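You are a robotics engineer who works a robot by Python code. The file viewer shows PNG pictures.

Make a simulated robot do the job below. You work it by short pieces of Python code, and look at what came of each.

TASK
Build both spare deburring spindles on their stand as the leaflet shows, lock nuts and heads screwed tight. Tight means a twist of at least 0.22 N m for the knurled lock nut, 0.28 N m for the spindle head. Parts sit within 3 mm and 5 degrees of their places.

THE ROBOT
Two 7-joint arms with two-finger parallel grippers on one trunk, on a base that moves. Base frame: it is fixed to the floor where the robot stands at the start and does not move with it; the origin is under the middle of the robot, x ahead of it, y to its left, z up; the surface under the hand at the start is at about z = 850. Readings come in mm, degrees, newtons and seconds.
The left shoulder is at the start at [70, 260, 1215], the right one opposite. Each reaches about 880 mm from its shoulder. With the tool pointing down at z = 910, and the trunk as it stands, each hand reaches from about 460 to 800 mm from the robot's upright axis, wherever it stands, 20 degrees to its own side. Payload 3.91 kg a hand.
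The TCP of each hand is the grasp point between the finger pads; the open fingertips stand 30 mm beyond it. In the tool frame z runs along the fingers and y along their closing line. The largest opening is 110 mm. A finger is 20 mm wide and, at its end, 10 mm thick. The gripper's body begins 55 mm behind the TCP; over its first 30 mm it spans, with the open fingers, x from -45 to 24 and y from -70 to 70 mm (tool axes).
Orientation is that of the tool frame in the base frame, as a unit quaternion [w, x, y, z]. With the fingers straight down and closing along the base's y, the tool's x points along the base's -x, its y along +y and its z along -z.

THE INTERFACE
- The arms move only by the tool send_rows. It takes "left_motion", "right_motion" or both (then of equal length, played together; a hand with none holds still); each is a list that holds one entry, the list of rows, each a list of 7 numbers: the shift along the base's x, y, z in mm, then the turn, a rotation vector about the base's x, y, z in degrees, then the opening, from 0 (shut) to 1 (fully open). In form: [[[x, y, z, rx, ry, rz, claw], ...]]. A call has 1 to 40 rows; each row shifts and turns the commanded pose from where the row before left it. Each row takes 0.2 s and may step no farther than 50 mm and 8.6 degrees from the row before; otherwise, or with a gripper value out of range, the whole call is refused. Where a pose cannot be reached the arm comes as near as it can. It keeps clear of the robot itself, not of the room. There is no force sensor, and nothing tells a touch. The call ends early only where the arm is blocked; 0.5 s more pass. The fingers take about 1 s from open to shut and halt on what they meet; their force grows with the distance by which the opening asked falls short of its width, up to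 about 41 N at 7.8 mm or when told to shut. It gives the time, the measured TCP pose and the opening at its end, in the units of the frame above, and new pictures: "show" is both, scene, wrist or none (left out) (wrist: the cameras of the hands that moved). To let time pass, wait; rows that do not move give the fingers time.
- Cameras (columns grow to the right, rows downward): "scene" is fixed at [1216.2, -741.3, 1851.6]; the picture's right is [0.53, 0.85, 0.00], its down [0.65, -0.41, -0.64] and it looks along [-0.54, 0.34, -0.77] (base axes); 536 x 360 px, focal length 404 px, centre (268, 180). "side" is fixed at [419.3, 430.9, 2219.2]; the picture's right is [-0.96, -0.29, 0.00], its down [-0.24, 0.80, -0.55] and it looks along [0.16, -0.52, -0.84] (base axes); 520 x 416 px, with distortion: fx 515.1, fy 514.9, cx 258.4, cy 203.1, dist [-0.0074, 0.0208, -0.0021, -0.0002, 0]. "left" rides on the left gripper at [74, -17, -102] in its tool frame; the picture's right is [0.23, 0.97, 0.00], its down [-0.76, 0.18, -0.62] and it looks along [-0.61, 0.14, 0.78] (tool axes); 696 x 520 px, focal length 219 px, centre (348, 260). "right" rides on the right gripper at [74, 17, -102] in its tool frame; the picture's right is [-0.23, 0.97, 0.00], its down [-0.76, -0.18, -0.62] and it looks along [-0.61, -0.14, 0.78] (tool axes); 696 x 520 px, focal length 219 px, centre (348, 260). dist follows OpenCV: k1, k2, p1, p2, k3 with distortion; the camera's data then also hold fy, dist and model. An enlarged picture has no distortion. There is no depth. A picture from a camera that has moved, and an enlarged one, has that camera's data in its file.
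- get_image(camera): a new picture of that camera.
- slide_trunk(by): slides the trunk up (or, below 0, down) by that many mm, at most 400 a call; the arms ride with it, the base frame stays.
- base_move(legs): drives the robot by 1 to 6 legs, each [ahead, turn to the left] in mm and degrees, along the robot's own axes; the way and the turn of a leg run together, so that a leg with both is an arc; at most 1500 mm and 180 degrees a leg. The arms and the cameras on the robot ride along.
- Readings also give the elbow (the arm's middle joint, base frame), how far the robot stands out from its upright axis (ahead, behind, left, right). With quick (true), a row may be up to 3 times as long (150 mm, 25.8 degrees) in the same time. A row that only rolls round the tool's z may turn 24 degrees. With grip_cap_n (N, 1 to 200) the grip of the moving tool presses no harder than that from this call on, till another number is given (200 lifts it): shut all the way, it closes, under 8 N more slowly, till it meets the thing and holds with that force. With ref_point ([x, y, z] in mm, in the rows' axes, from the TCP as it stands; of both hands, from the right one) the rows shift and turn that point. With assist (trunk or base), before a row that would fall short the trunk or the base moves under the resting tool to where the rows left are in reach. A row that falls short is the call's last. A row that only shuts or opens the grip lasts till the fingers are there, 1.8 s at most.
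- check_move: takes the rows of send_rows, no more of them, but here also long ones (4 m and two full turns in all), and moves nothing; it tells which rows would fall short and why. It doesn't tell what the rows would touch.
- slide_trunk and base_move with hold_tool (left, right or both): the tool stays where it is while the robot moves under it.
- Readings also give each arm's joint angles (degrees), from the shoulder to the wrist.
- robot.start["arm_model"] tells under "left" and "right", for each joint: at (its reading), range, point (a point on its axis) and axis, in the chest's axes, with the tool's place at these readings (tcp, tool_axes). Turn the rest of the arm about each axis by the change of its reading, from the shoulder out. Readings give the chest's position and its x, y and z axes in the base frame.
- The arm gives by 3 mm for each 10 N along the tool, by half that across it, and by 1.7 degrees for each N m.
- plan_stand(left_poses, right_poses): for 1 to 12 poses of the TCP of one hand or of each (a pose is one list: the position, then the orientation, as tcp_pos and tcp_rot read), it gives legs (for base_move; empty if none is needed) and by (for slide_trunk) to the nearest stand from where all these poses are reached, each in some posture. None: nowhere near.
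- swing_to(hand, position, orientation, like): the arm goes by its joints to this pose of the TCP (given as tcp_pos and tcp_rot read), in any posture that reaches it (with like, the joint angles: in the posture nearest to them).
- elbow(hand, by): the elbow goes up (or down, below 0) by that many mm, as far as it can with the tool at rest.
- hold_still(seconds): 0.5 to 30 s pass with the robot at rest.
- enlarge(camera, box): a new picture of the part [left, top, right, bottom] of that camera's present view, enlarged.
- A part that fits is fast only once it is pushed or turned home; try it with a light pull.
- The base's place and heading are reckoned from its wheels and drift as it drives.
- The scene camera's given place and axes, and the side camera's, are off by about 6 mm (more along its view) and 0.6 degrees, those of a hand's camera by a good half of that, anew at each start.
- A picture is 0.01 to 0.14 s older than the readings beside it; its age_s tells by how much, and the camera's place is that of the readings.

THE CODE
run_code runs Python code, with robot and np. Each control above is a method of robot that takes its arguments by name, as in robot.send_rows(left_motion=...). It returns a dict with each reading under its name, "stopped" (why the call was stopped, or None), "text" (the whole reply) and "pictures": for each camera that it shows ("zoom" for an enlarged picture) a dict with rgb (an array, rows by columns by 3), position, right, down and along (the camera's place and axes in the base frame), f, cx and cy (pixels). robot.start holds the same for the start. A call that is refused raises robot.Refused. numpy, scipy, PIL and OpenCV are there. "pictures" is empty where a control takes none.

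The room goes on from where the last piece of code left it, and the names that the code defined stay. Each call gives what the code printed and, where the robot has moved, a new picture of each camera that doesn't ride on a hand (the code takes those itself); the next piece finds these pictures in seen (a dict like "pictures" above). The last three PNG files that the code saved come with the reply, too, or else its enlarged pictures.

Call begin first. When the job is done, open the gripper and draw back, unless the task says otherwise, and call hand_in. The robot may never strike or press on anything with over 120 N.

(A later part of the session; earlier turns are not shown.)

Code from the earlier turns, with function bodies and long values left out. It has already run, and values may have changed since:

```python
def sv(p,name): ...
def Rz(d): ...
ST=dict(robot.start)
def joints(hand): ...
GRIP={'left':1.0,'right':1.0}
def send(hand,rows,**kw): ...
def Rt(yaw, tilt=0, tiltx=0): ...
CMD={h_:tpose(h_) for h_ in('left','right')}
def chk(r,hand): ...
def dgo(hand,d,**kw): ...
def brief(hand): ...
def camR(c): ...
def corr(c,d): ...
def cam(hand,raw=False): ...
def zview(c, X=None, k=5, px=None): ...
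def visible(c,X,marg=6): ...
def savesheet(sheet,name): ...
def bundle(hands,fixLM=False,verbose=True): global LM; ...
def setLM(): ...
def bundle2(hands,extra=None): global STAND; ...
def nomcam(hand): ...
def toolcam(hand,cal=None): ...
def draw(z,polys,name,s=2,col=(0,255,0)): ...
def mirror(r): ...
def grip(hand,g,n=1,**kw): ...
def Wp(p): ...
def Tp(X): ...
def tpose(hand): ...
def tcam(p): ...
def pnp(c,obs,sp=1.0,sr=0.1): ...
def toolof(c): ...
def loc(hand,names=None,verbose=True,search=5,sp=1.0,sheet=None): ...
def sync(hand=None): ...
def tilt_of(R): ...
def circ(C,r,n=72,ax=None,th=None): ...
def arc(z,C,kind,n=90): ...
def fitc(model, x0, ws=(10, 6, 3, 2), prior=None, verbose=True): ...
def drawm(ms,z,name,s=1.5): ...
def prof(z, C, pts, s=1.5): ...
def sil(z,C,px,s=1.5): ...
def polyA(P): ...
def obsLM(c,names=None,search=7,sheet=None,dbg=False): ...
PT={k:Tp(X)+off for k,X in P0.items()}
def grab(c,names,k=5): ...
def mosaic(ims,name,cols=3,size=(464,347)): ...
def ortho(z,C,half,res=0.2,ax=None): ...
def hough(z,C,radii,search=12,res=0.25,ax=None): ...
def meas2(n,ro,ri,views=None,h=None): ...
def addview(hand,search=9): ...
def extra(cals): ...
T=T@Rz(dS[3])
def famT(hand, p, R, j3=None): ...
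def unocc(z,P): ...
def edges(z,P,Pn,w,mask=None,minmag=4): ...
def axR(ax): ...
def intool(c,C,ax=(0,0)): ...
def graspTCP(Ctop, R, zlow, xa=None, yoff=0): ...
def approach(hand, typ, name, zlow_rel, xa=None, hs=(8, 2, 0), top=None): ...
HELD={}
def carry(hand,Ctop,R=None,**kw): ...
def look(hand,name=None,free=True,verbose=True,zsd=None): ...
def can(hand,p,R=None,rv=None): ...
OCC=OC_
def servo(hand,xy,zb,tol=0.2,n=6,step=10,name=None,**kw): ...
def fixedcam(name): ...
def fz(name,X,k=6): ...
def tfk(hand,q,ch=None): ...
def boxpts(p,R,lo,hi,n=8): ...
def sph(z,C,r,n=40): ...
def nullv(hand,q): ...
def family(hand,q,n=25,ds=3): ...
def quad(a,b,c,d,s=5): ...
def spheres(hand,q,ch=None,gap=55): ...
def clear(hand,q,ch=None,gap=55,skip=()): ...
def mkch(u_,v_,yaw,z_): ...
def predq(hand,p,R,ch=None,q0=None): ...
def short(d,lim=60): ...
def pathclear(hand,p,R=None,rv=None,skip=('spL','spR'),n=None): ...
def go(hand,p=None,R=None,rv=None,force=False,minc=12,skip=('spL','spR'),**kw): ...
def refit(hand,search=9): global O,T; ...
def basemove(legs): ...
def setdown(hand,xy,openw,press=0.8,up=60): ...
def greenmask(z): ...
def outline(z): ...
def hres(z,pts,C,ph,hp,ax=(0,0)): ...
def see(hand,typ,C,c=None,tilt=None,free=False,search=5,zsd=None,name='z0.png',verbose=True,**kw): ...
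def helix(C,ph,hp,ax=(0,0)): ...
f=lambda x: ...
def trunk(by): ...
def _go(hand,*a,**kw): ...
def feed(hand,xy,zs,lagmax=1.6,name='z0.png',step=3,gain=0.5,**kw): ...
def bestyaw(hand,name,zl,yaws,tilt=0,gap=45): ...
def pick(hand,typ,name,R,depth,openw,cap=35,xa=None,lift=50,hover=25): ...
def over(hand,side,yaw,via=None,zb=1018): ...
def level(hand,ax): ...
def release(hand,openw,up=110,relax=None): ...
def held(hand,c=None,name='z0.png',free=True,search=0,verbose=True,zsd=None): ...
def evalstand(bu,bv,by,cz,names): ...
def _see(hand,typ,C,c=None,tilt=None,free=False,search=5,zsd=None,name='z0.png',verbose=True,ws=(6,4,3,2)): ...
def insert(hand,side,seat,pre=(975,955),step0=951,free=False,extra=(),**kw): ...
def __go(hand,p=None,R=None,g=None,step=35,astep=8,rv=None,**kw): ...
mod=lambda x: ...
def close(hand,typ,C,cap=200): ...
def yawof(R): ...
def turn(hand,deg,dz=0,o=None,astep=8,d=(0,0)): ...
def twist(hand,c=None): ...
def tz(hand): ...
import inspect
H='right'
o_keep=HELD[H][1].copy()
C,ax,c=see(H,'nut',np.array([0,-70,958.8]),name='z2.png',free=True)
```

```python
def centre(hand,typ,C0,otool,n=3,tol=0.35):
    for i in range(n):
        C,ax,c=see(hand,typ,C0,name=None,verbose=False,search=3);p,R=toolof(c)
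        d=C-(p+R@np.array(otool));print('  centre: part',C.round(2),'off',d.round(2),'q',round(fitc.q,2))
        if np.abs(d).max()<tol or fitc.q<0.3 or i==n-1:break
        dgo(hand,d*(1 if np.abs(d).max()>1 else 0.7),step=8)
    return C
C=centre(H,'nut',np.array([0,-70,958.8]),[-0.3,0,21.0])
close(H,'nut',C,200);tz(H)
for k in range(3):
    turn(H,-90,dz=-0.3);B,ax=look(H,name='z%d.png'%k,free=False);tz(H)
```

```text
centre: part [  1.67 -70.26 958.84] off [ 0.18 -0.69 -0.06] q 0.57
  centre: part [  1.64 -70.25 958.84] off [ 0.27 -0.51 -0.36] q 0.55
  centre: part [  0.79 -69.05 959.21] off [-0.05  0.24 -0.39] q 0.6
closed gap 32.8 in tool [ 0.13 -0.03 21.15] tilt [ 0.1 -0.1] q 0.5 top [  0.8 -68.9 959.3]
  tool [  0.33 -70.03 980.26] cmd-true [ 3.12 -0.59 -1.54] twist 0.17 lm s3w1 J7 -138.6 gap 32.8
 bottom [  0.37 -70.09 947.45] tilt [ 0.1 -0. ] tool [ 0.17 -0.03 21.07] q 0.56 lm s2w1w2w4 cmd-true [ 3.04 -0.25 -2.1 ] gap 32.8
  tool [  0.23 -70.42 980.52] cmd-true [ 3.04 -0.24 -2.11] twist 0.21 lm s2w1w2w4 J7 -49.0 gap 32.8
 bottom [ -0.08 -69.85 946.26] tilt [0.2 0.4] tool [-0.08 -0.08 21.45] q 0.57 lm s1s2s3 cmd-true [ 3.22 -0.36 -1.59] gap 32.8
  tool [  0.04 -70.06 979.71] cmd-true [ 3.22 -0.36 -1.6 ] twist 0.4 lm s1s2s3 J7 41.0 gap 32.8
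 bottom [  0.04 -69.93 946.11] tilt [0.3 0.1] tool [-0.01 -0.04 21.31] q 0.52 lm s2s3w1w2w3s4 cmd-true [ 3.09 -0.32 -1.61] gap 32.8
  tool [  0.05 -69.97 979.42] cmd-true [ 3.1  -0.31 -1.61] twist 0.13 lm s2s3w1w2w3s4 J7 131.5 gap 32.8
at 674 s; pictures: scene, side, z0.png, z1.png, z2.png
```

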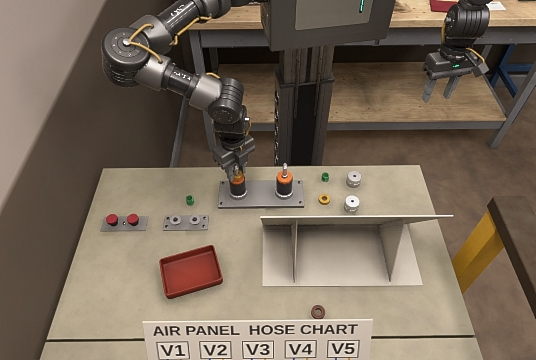

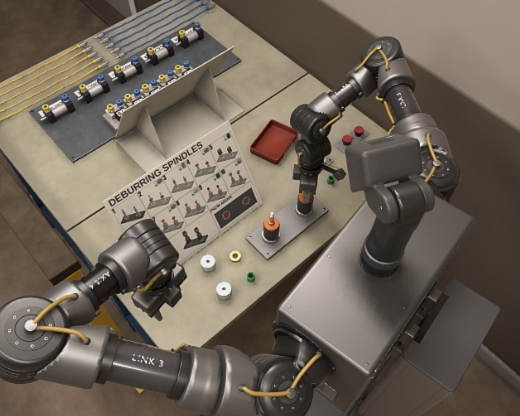

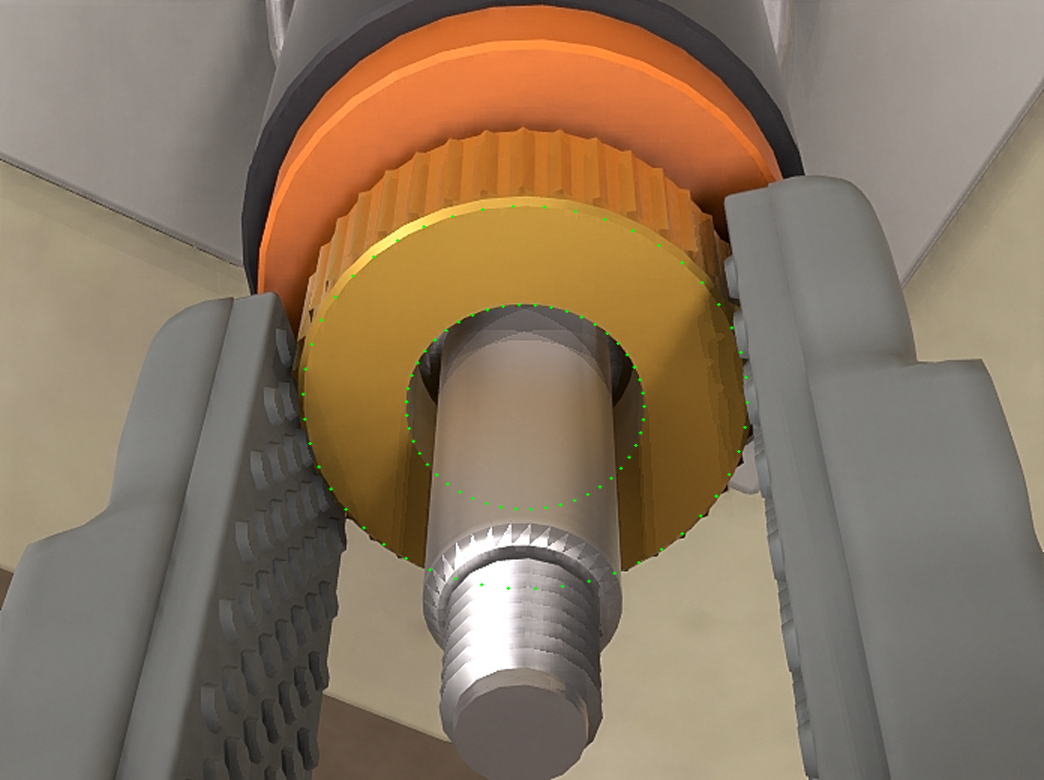

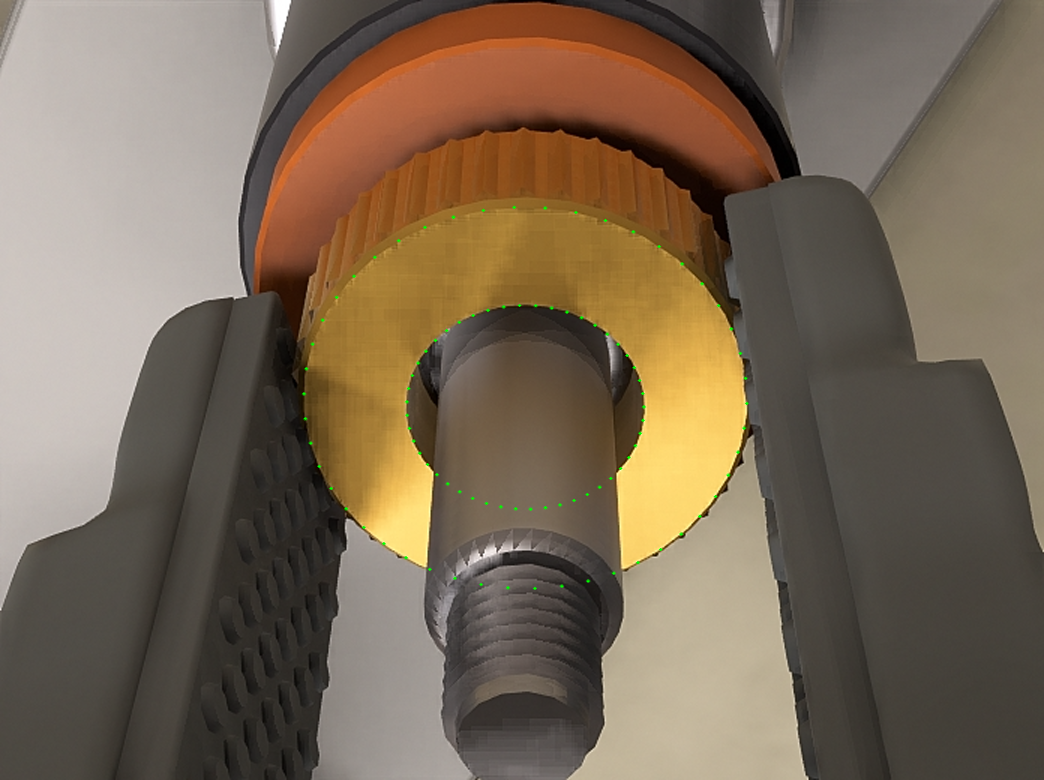

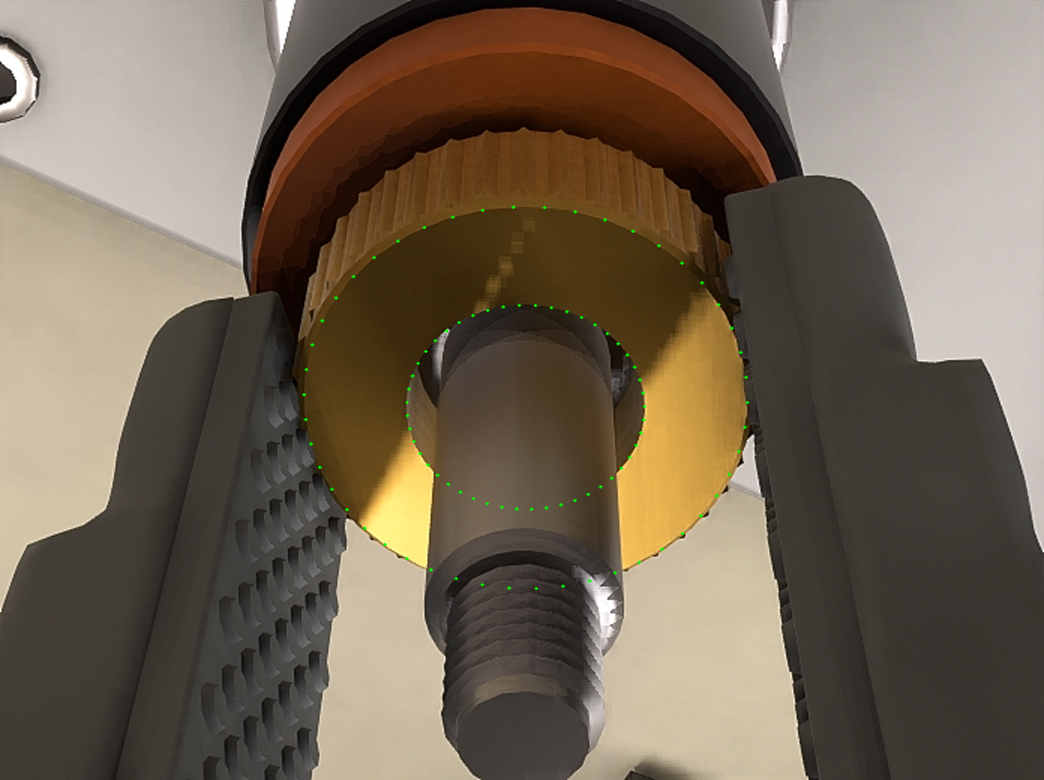

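```python
def rdtw(hand):
    from scipy.spatial.transform import Rotation as Ro
    q=np.array(ST[hand+'_tcp_rot']) if hand+'_tcp_rot' in ST else None
    if q is None:return None
    R=T.T@Ro.from_quat([*q[1:],q[0]]).as_matrix();return round((yawof(R)-yawof(CMD[hand][1])+180)%360-180,2)
print([k for k in ST.keys()])
def back(hand,typ,deg,openw,otool,C0):
    o=HELD[hand][1].copy();grip(hand,openw/110);HELD.pop(hand);turn(hand,deg,o=o)
    C=centre(hand,typ,C0,otool,n=2,tol=0.6);close(hand,typ,C,200)
def stroke(hand,parts,pitch,name=None):
    for dg in parts:
        turn(hand,-dg,dz=-pitch*dg/360);B,ax=look(hand,name=name,free=False,verbose=False);p,R=toolof(look.c)
        print('  yaw %.0f bottom %s intool %s cmd-true %s twist %.2f rd %s lm %s'%(yawof(CMD[hand][1]),B.round(2),HELD[hand][1].round(2),(CMD[hand][0]-p).round(2),twist(hand),rdtw(hand),''.join(look.c.get('obs',[]))))
    return B
for s in range(2):
    back(H,'nut',270,50,[0,0,21.0],np.array([0,-70,958.1-0.75*s]))
    B=stroke(H,[135,90,45],1.0,name='z%d.png'%s)
```

```text
['stopped', 'text', 'clock', 'left_tcp_pos', 'left_tcp_rot', 'left_finger_gap', 'left_joint angles', 'left_elbow', 'right_tcp_pos', 'right_tcp_rot', 'right_finger_gap', 'right_joint angles', 'right_elbow', 'trunk travel left (down, up)', 'robot x, y, heading', 'stands out', 'chest position', 'chest axes', 'pictures', 'arm_model', 'left hand out of reach, approached as far as the arm can', "left joints allow a turn about the tool's z of", "right joints allow a turn about the tool's z of"]
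  centre: part [  0.63 -69.78 957.55] off [ 0.15  0.18 -1.28] q 0.57
  centre: part [  0.33 -70.09 957.7 ] off [ 0.06  0.25 -0.04] q 0.6
closed gap 33.1 in tool [ 0.   -0.02 20.71] tilt [-0.  0.] q 0.53 top [  0.2 -70.  957.9]
  yaw -5 bottom [  0.07 -70.   945.88] intool [-0.05 -0.04 20.78] cmd-true [ 3.23 -0.07 -2.51] twist 0.07 rd -0.04 lm s1s2s3w1
  yaw -95 bottom [  0.12 -69.84 945.45] intool [-0.07 -0.05 20.86] cmd-true [ 3.14 -0.3  -2.41] twist 0.14 rd -0.02 lm s2s3w1w2
  yaw -140 bottom [  0.06 -70.04 945.33] intool [-0.1  -0.05 20.9 ] cmd-true [ 3.24 -0.01 -2.45] twist 0.06 rd 0.05 lm s2s3w1w2w3s4
  centre: part [  1.45 -69.71 957.8 ] off [-0.41  0.01 -0.26] q 0.54
closed gap 33.1 in tool [ 0.14 -0.05 21.21] tilt [-0.  -0.3] q 0.54 top [  0.  -69.6 958.2]
  yaw -5 bottom [ -0.1  -70.04 945.1 ] intool [ 0.14 -0.05 21.22] cmd-true [ 3.18  0.18 -2.91] twist 0.08 rd 0.07 lm s1s2s3w1
  yaw -95 bottom [  0.03 -69.7  944.58] intool [ 0.04 -0.08 21.44] cmd-true [ 3.13  0.01 -2.86] twist 0.11 rd -0.02 lm s2s3w1w2
  yaw -140 bottom [  0.1  -69.89 944.65] intool [ 0.1  -0.05 21.24] cmd-true [ 3.05  0.19 -2.85] twist 0.31 rd 0.39 lm s2s3w1w2w3s4
at 710 s; pictures: scene, side, z0.png, z1.png
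```

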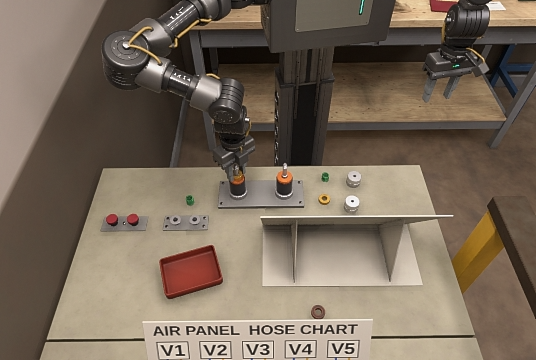

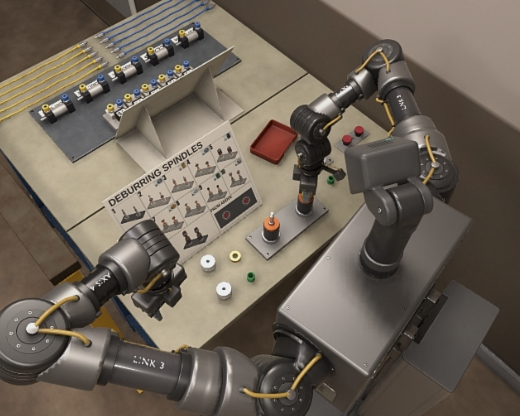

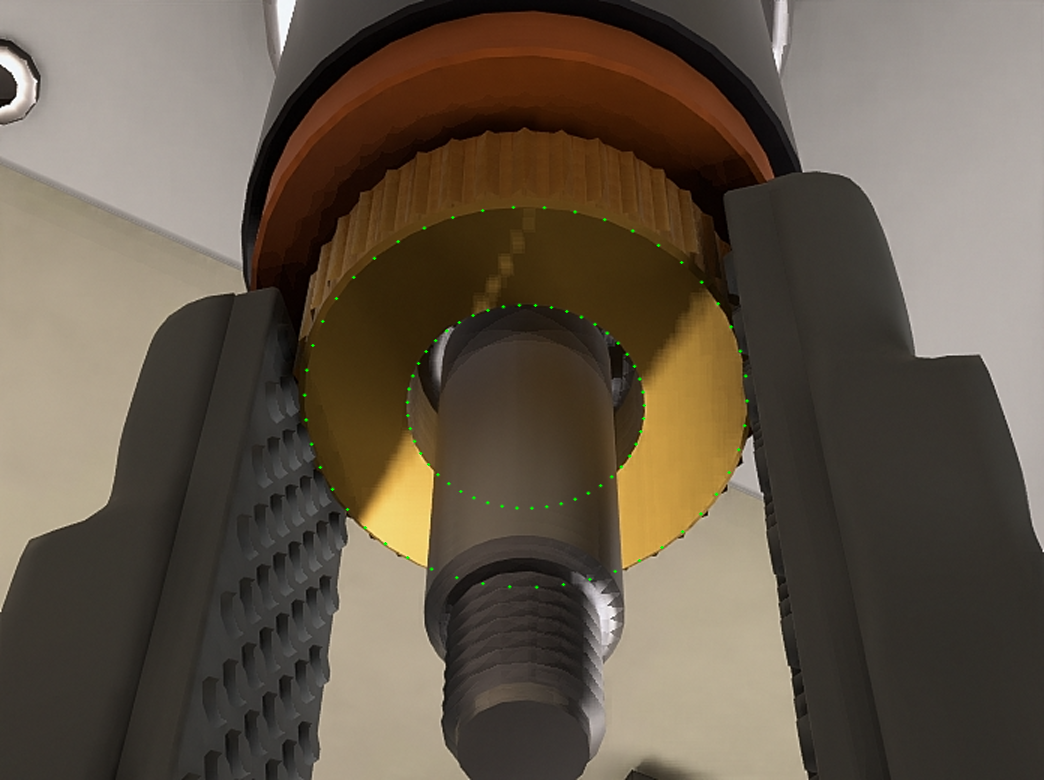

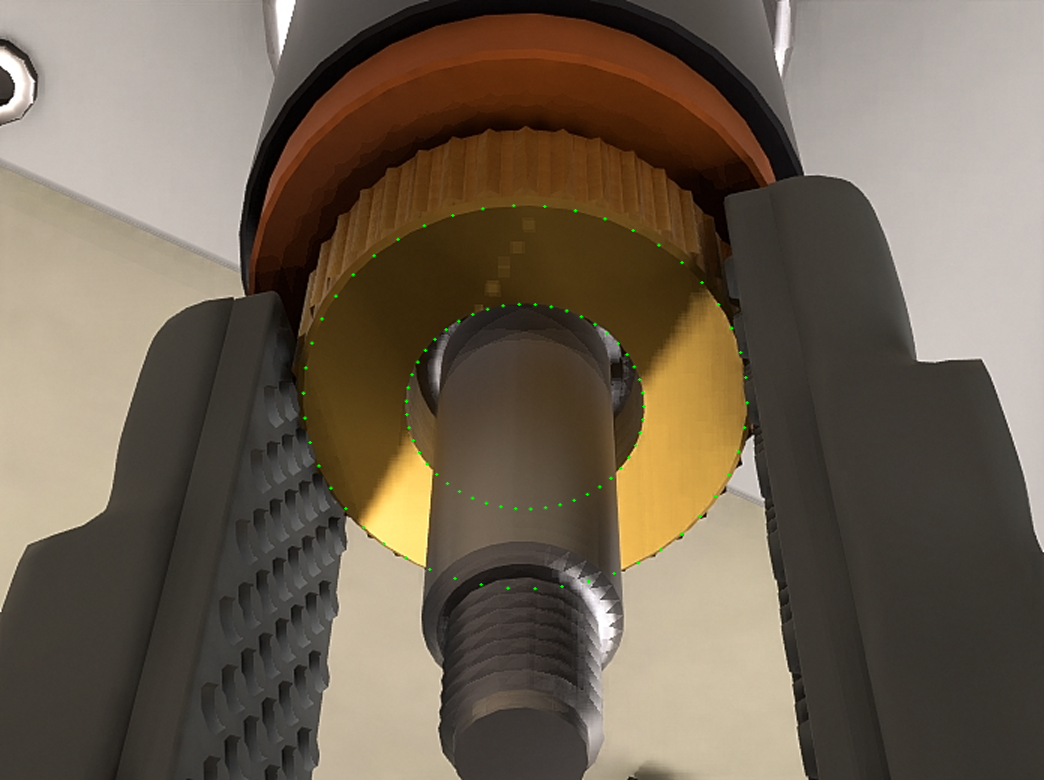

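```python
def rdp(hand):
    return (CMD[hand][0]-Tp(np.array(ST[hand+'_tcp_pos']))).round(2)
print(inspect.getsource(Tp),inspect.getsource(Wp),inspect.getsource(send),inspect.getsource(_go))
print('cmd-read',rdp(H))
o=HELD[H][1].copy();grip(H,50/110);HELD.pop(H);print('open: cmd-read',rdp(H),rdtw(H));tz(H)
turn(H,270,o=o);print('cmd-read',rdp(H),rdtw(H));tz(H)
```

```text
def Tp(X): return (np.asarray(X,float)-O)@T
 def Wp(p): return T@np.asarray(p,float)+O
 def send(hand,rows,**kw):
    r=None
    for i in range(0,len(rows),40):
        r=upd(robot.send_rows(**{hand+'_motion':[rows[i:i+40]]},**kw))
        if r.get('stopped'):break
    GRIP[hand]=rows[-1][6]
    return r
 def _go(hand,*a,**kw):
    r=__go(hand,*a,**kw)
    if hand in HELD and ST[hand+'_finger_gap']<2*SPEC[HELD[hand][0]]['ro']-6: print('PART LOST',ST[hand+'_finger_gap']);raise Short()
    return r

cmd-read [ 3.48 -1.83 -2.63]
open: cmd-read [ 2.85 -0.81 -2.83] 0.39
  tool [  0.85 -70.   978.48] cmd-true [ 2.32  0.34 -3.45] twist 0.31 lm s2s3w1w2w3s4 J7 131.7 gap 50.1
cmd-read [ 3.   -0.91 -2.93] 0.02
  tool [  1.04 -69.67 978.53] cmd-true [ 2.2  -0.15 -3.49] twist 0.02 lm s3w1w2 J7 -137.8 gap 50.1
at 719 s; pictures: scene, side, 3822_zoom.png, 3823_zoom.png, 3824_zoom.png
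```

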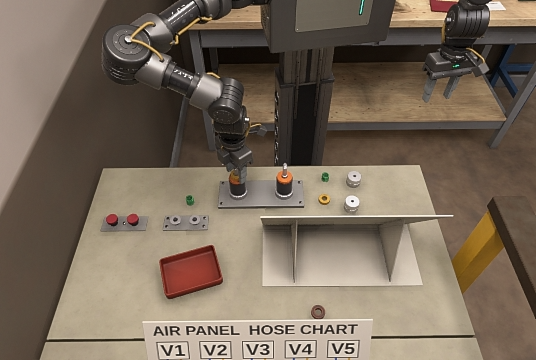

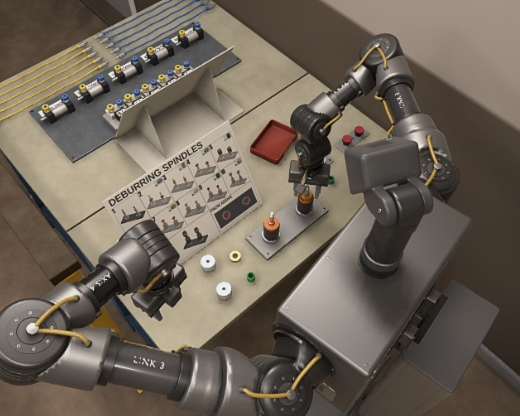

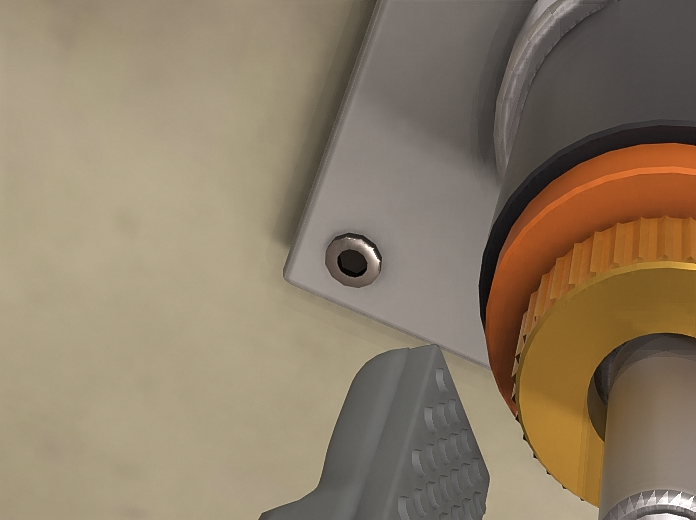

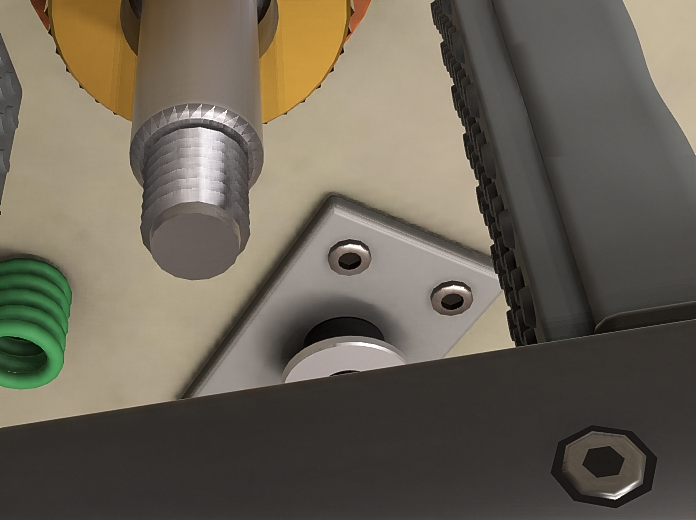

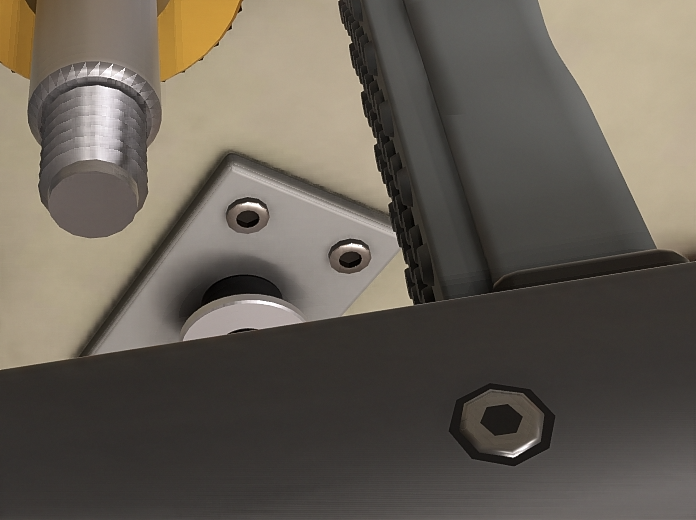

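```python
def creep(hand,total,step,pitch,lim=0.8):
    out=[];done=0
    while done<total-1e-6:
        s=min(step,total-done);r=turn(hand,-s,dz=-pitch*s/360);done+=s;t=rdtw(hand);out.append(t)
        if t>lim or r.get('stopped'):print('twist',t,'after',done,r.get('stopped'));break
    print('twists',out);return done,out[-1]
C=centre(H,'nut',np.array([0,-70,956.7]),[0,0,21.0],n=2,tol=0.6);close(H,'nut',C,200);print(rdp(H))
d,t=creep(H,270,7.5,1.0)
B,ax=look(H,name='z0.png',free=False);tz(H);print(rdp(H))
```

```text
centre: part [  0.46 -70.1  956.37] off [-0.9  -0.09 -0.85] q 0.57
  centre: part [ -1.01 -69.87 956.72] off [ 0.   -0.04 -0.71] q 0.59
closed gap 32.9 in tool [ 0.07 -0.04 21.47] tilt [-0.3 -0.7] q 0.56 top [ -1.  -69.9 956.7]
[ 2.45  0.03 -3.03]
twists [np.float64(0.37), np.float64(0.42), np.float64(0.18), np.float64(0.2), np.float64(0.23), np.float64(0.29), np.float64(0.05), np.float64(0.33), np.float64(0.14), np.float64(0.22), np.float64(0.03), np.float64(0.28), np.float64(0.2), np.float64(0.25), np.float64(0.38), np.float64(0.34), np.float64(0.08), np.float64(0.29), np.float64(-0.01), np.float64(0.21), np.float64(0.07), np.float64(0.32), np.float64(0.25), np.float64(0.25), np.float64(-0.11), np.float64(0.26), np.float64(0.43), np.float64(0.3), np.float64(0.43), np.float64(0.29), np.float64(0.56), np.float64(0.33), np.float64(0.25), np.float64(0.33), np.float64(0.14), np.float64(0.28)]
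 bottom [  0.19 -69.83 943.82] tilt [ 0.7 -0.3] tool [-0.07 -0.06 21.77] q 0.54 lm s2s3w1w2w3s4 cmd-true [ 2.5  0.2 -3.9] gap 32.9
  tool [  0.05 -69.98 977.59] cmd-true [ 2.51  0.2  -3.9 ] twist 0.31 lm s2s3w1w2w3s4 J7 132.0 gap 32.9
[ 1.73 -1.24 -4.28]
at 742 s; pictures: scene, side, z0.png
```

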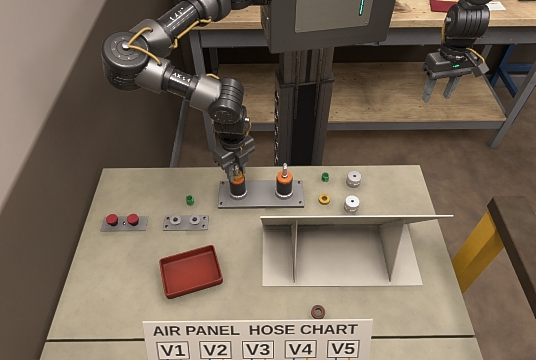

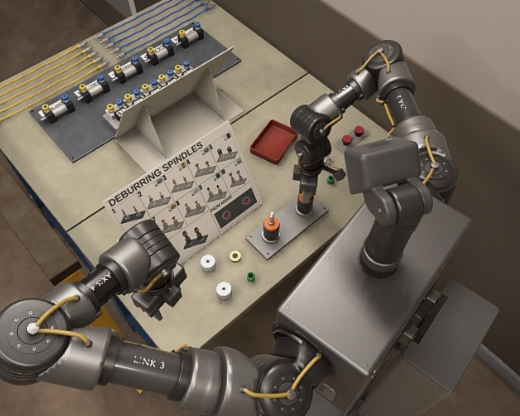

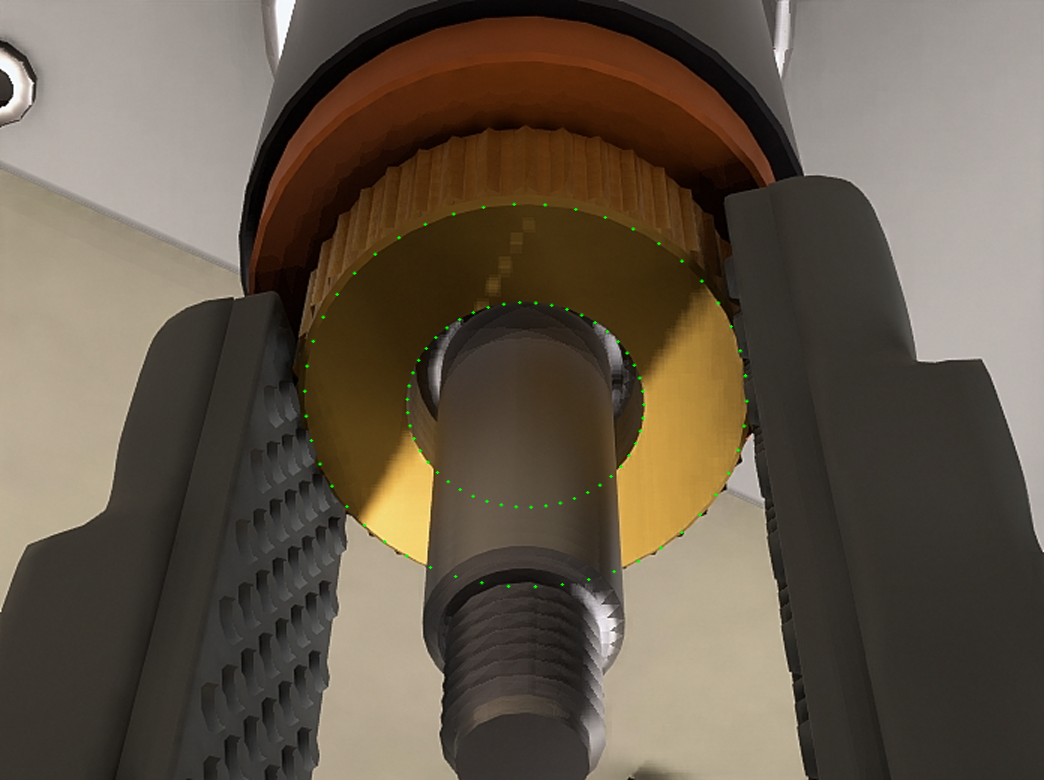

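```python
def creep(hand,total,step,pitch,lim=0.8):
    out=[];done=0
    while done<total-1e-6:
        s=min(step,total-done);r=turn(hand,-s,dz=-pitch*s/360);done+=s;t=float(rdtw(hand));out.append(t)
        if t>lim or r.get('stopped'):print('twist',t,'after',done,r.get('stopped'));break
    print('twists',out);return done,out[-1]
o=HELD[H][1].copy();grip(H,50/110);HELD.pop(H);print('open: cmd-read',rdp(H),rdtw(H))
dgo(H,[0,0,3]);print('up3',rdp(H));turn(H,270,o=o);print(rdp(H));dgo(H,[0,0,-3]);print('down3',rdp(H))
C=centre(H,'nut',np.array([0,-70,955.8]),[0,0,21.5],n=2,tol=0.6);close(H,'nut',C,200);print(rdp(H))
d,t=creep(H,270,5,1.0)
B,ax=look(H,name='z0.png',free=False);tz(H);print(rdp(H))
```

```text
open: cmd-read [ 2.56 -1.07 -4.58] 0.16
up3 [ 2.32 -0.87 -3.58]
[ 3.5   0.14 -3.88]
down3 [ 2.88 -0.01 -5.68]
  centre: part [  0.52 -69.47 955.06] off [ 0.51 -0.22 -0.83] q 0.59
  centre: part [  0.77 -69.44 955.87] off [-0.78 -0.14 -0.44] q 0.59
closed gap 32.6 in tool [ 0.41 -0.02 21.61] tilt [ 0.2 -0.5] q 0.47 top [  1.  -69.4 956. ]
[ 3.7  -0.7  -4.66]
twist 0.91 after 215 None
twists [0.14, 0.12, 0.01, -0.03, 0.39, 0.14, -0.01, 0.31, 0.13, 0.16, -0.03, 0.33, 0.15, 0.28, 0.08, 0.32, 0.11, -0.07, 0.11, -0.16, 0.25, -0.03, 0.11, 0.34, 0.08, 0.22, -0.08, 0.32, 0.23, 0.31, 0.18, -0.1, -0.0, 0.2, -0.02, 0.34, -0.02, 0.28, 0.09, 0.62, 0.8, 0.55, 0.91]
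 bottom [ -0.07 -69.99 943.33] tilt [-0.   0.4] tool [ 0.27 -0.06 21.8 ] q 0.63 lm s2s3w1w2 cmd-true [ 2.81  0.58 -4.61] gap 32.6
  tool [ -0.13 -69.72 977.14] cmd-true [ 2.81  0.59 -4.63] twist 0.96 lm s2s3w1w2 J7 74.4 gap 32.6
[ 2.34 -0.64 -4.56]
at 777 s; pictures: scene, side, z0.png
```

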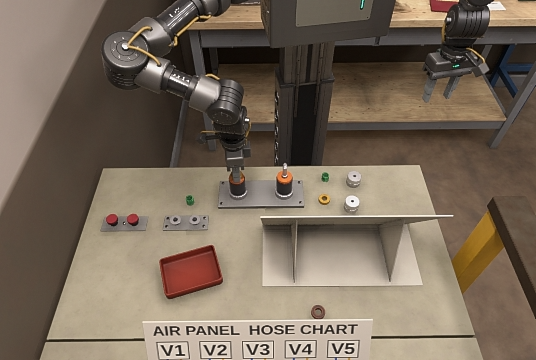

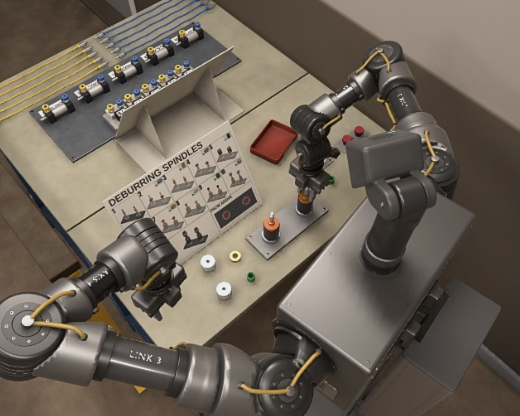

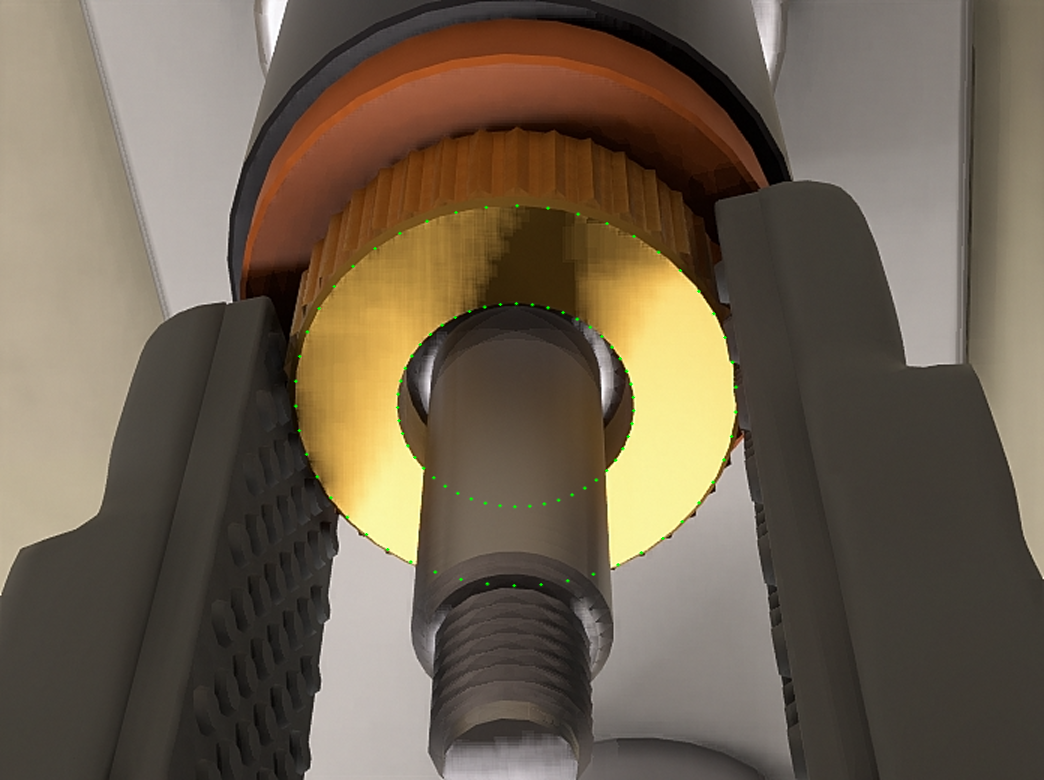

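```python
import cv2
def strip(hand,r,dz0,dz1,a0=-60,a1=60,k=5.5,c=None):
    # unwrap the side face of the held part that faces the camera, angles in the tool frame
    c=c or cam(hand);p,R=toolof(c);typ,o,n=HELD[hand];C=p+R@o;z=zview(c,C+R@np.array([r,0,-(dz0+dz1)/2*1.0]),k)
    an=np.radians(np.arange(a0,a1,0.125));ds=np.linspace(dz0,dz1,60)
    X=np.stack([C+(R@np.stack([r*np.cos(an),r*np.sin(an),np.full(len(an),-d)])).T for d in ds])
    q=(X-z['position'])@camR(z);u=q[...,0]/q[...,2]*z['f']+z['cx'];v=q[...,1]/q[...,2]*z['f']+z['cy']
    return cv2.remap(np.ascontiguousarray(z['rgb']),u.astype('f4'),v.astype('f4'),cv2.INTER_CUBIC)
S=[strip(H,16.8,1,-13)];print(rdtw(H))
for i in range(4):
    turn(H,-3);t=rdtw(H);S.append(strip(H,16.8,1,-13));print(t)
    if t>1.5:break
sv(np.vstack(S),'z0.png')
```

```text
0.91
0.83
1.06
0.67
0.7
at 780 s; pictures: scene, side, z0.png
```

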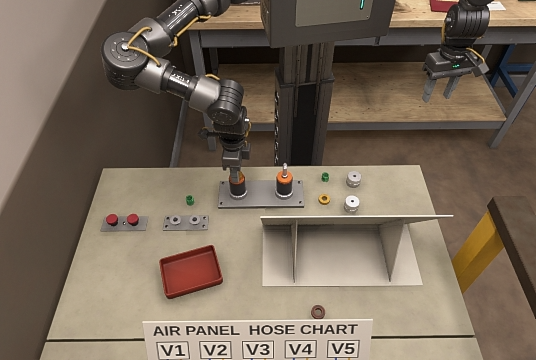

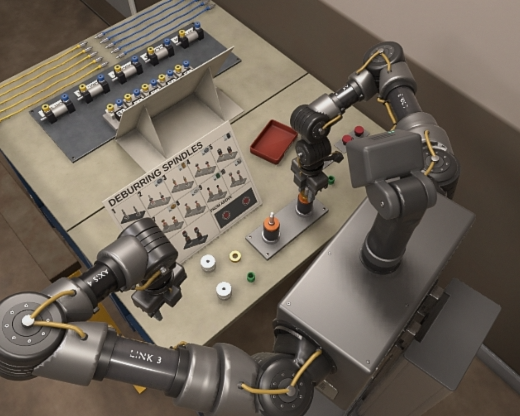

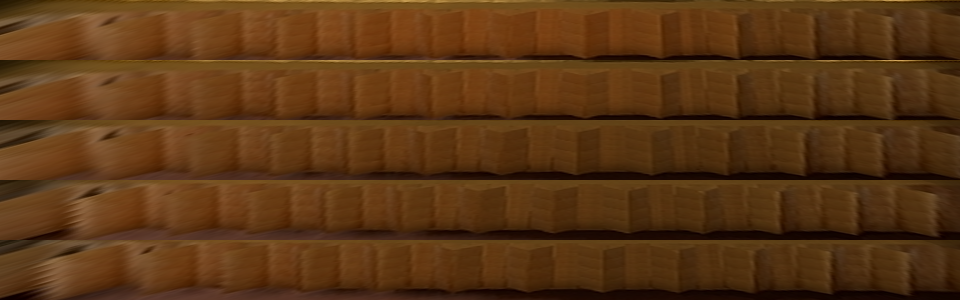

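```python
def phase(S1,S2,lo=420,hi=900,mx=36):
    g=lambda S:(lambda a:a-cv2.GaussianBlur(a.reshape(1,-1),(0,0),12).ravel())(S[18:46].astype(float).mean((0,2)))
    a,b=g(S1),g(S2);sc=[np.corrcoef(a[lo:hi],b[lo+s:hi+s])[0,1] for s in range(-mx,mx+1)];i=int(np.argmax(sc));return (i-mx)*0.125,round(sc[i],2)
print([phase(S[i],S[i+1]) for i in range(4)])
o=HELD[H][1].copy();grip(H,45/110);HELD.pop(H);print('open',rdtw(H));turn(H,40,o=o);turn(H,-5,o=o);print('free',rdtw(H))
C=centre(H,'nut',np.array([0,-70,955.2]),[0,0,20.3],n=2,tol=0.6);close(H,'nut',C,200);print(rdtw(H))
S=[strip(H,16.8,1,-13)]
for i in range(8):
    turn(H,-1);t=rdtw(H);S.append(strip(H,16.8,1,-13));print(t,phase(S[-2],S[-1]))
    if t>1.5:break
sv(np.vstack(S),'z0.png')
```

```text
[(-0.125, np.float64(0.95)), (-1.125, np.float64(0.86)), (-3.0, np.float64(0.9)), (-3.25, np.float64(0.9))]
open 0.09
free -0.15
  centre: part [  1.06 -69.83 954.12] off [-0.74  0.56 -2.36] q 0.62
  centre: part [  1.53 -68.42 954.57] off [ 0.01 -0.39 -0.13] q 0.59
closed gap 32.9 in tool [ 0.74 -0.05 20.19] tilt [-0.2 -0. ] q 0.5 top [  1.5 -68.5 954.6]
-0.15
0.69 (-0.125, np.float64(0.99))
1.12 (-0.75, np.float64(0.99))
0.74 (-1.25, np.float64(0.94))
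0.68 (-1.0, np.float64(0.95))
0.71 (-1.125, np.float64(0.94))
0.66 (-1.0, np.float64(0.98))
0.76 (-1.125, np.float64(0.98))
0.46 (-1.125, np.float64(0.96))
at 788 s; pictures: scene, side, z0.png
```

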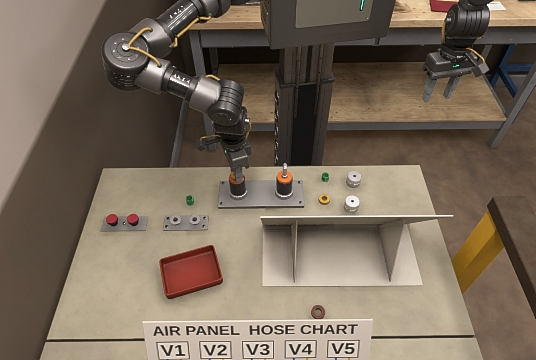

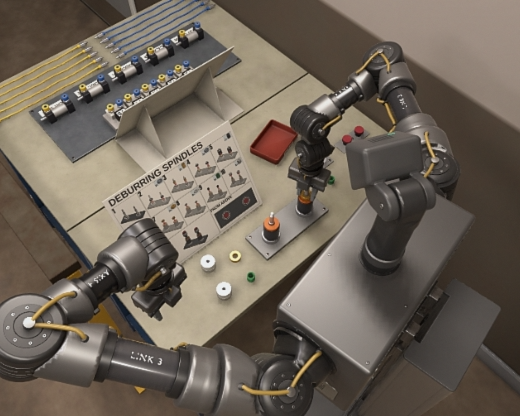

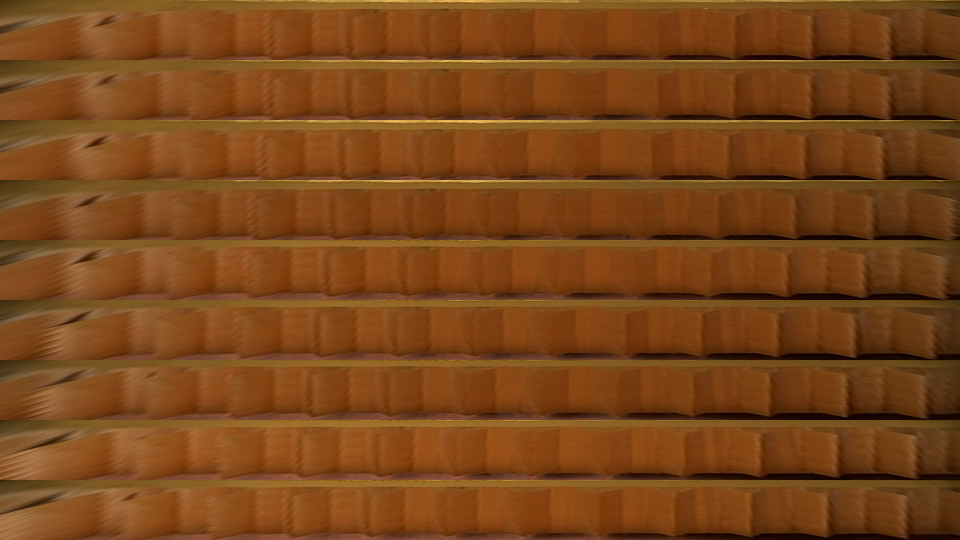

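```python
def resync(hand):
    c=loc(hand,verbose=False);p,R=toolof(c);print('resync',(CMD[hand][0]-p).round(2));CMD[hand]=(p,CMD[hand][1])
grip(H,52/110);HELD.pop(H);dgo(H,[0,0,10],step=10)
turn(H,-yawof(CMD[H][1]),o=np.zeros(3))
C,ax,c=see(H,'nut',np.array([0,-70,955.]),name='z2.png',free=True);print('nut R',C,ax)
dgo(H,[0,0,75],step=20);resync(H);brief(H);print(PT['nut2'],OCC if 'OCC' in globals() else '')
```

```text
fit [ -0.19 -68.86 955.62  -0.25   0.76] inl 0.54 med 0.34
nut R [ -0.19 -68.86 955.62] [-0.25  0.76]
resync [ 2.67  0.7  -5.07]
right cmd [  -0.7  -69.3 1060.2] err [-0.15  0.49  0.95] [ 0.03 -0.11  0.11] gap 51.7 q [ 100.   51. -117.  132.  -72.   -8.   -2.] elb [ -18. -288. 1404.] chest z 1371.1
[ 22.14 192.29 862.76] [(0, 70, 8.8, 953), (0, 70, 6.8, 985), (0, 70, 5.2, 996.3), (0, -70, 8.8, 953), (0, -70, 6.8, 985), (0, -70, 5.2, 996.3)]
at 793 s; pictures: scene, side, z2.png
```

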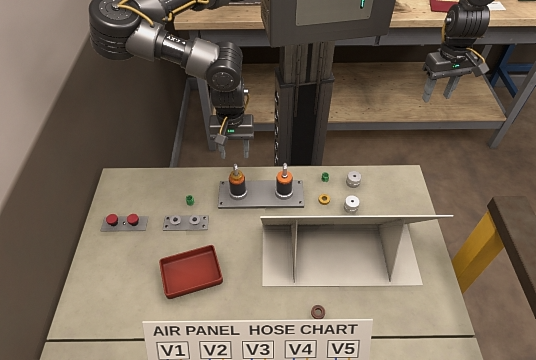

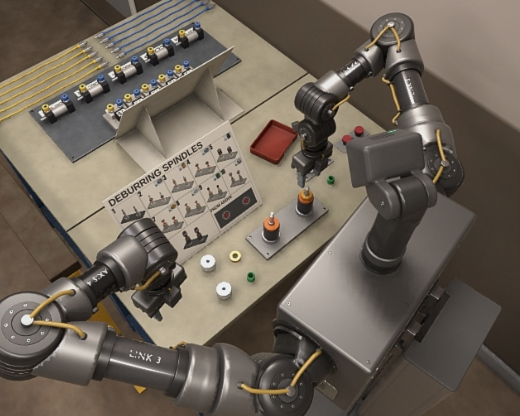

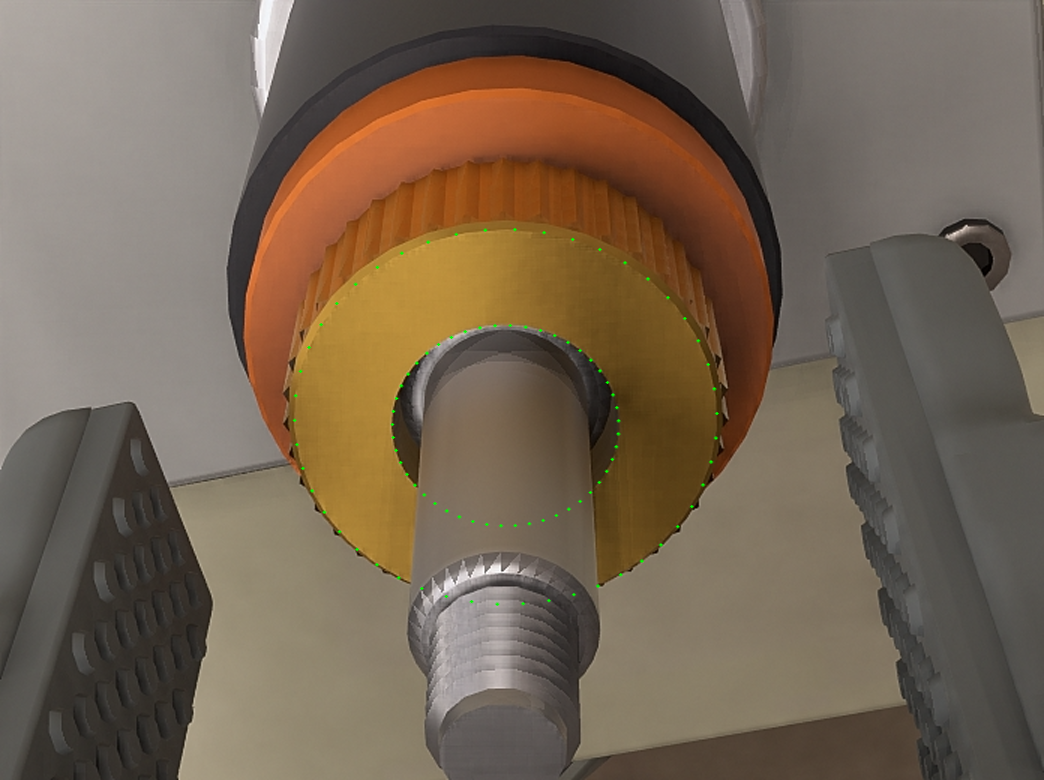

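```python
go(H,[10,70,1065],Rt(0),step=25)
go(H,[22,192,1050],Rt(0),step=25)
pick(H,'nut','nut2',Rt(0),9.5,52,cap=200)
```

```text
seen [ 23.4 193.4 863.1] 0.95
 h 12.5 off [-0.82  0.01 -0.2 ] part [ 22.85 193.27 863.41] q 0.87
 h 3 off [ 0.26 -0.06  0.55] part [ 24.59 193.06 863.11] q 0.9
 h 0 off [ 0.22 -0.74 -0.19] part [ 21.95 192.83 861.93] q 0.87
closed gap 32.6 in tool [-0.2  -0.06 19.9 ] tilt [-0.  0.] q 0.74 top [ 21.3 192.2 861.9]
held top [ 22.36 193.74 912.57] tilt [-0.2  -0.02] in tool [-0.09 -0.02 19.71] slip [ 0.11  0.03 -0.19] q 0.76 gap 32.6
right cmd [ 22.1 192.  933.1] err [-0.73  1.11  0.68] [ 0.03 -0.11  0.11] gap 32.6 q [  84.    6. -118.   97.  -62.   -9.    9.] elb [  52.   -8. 1315.] chest z 1363.9
at 802 s; pictures: scene, side, z1.png, z0.png
```

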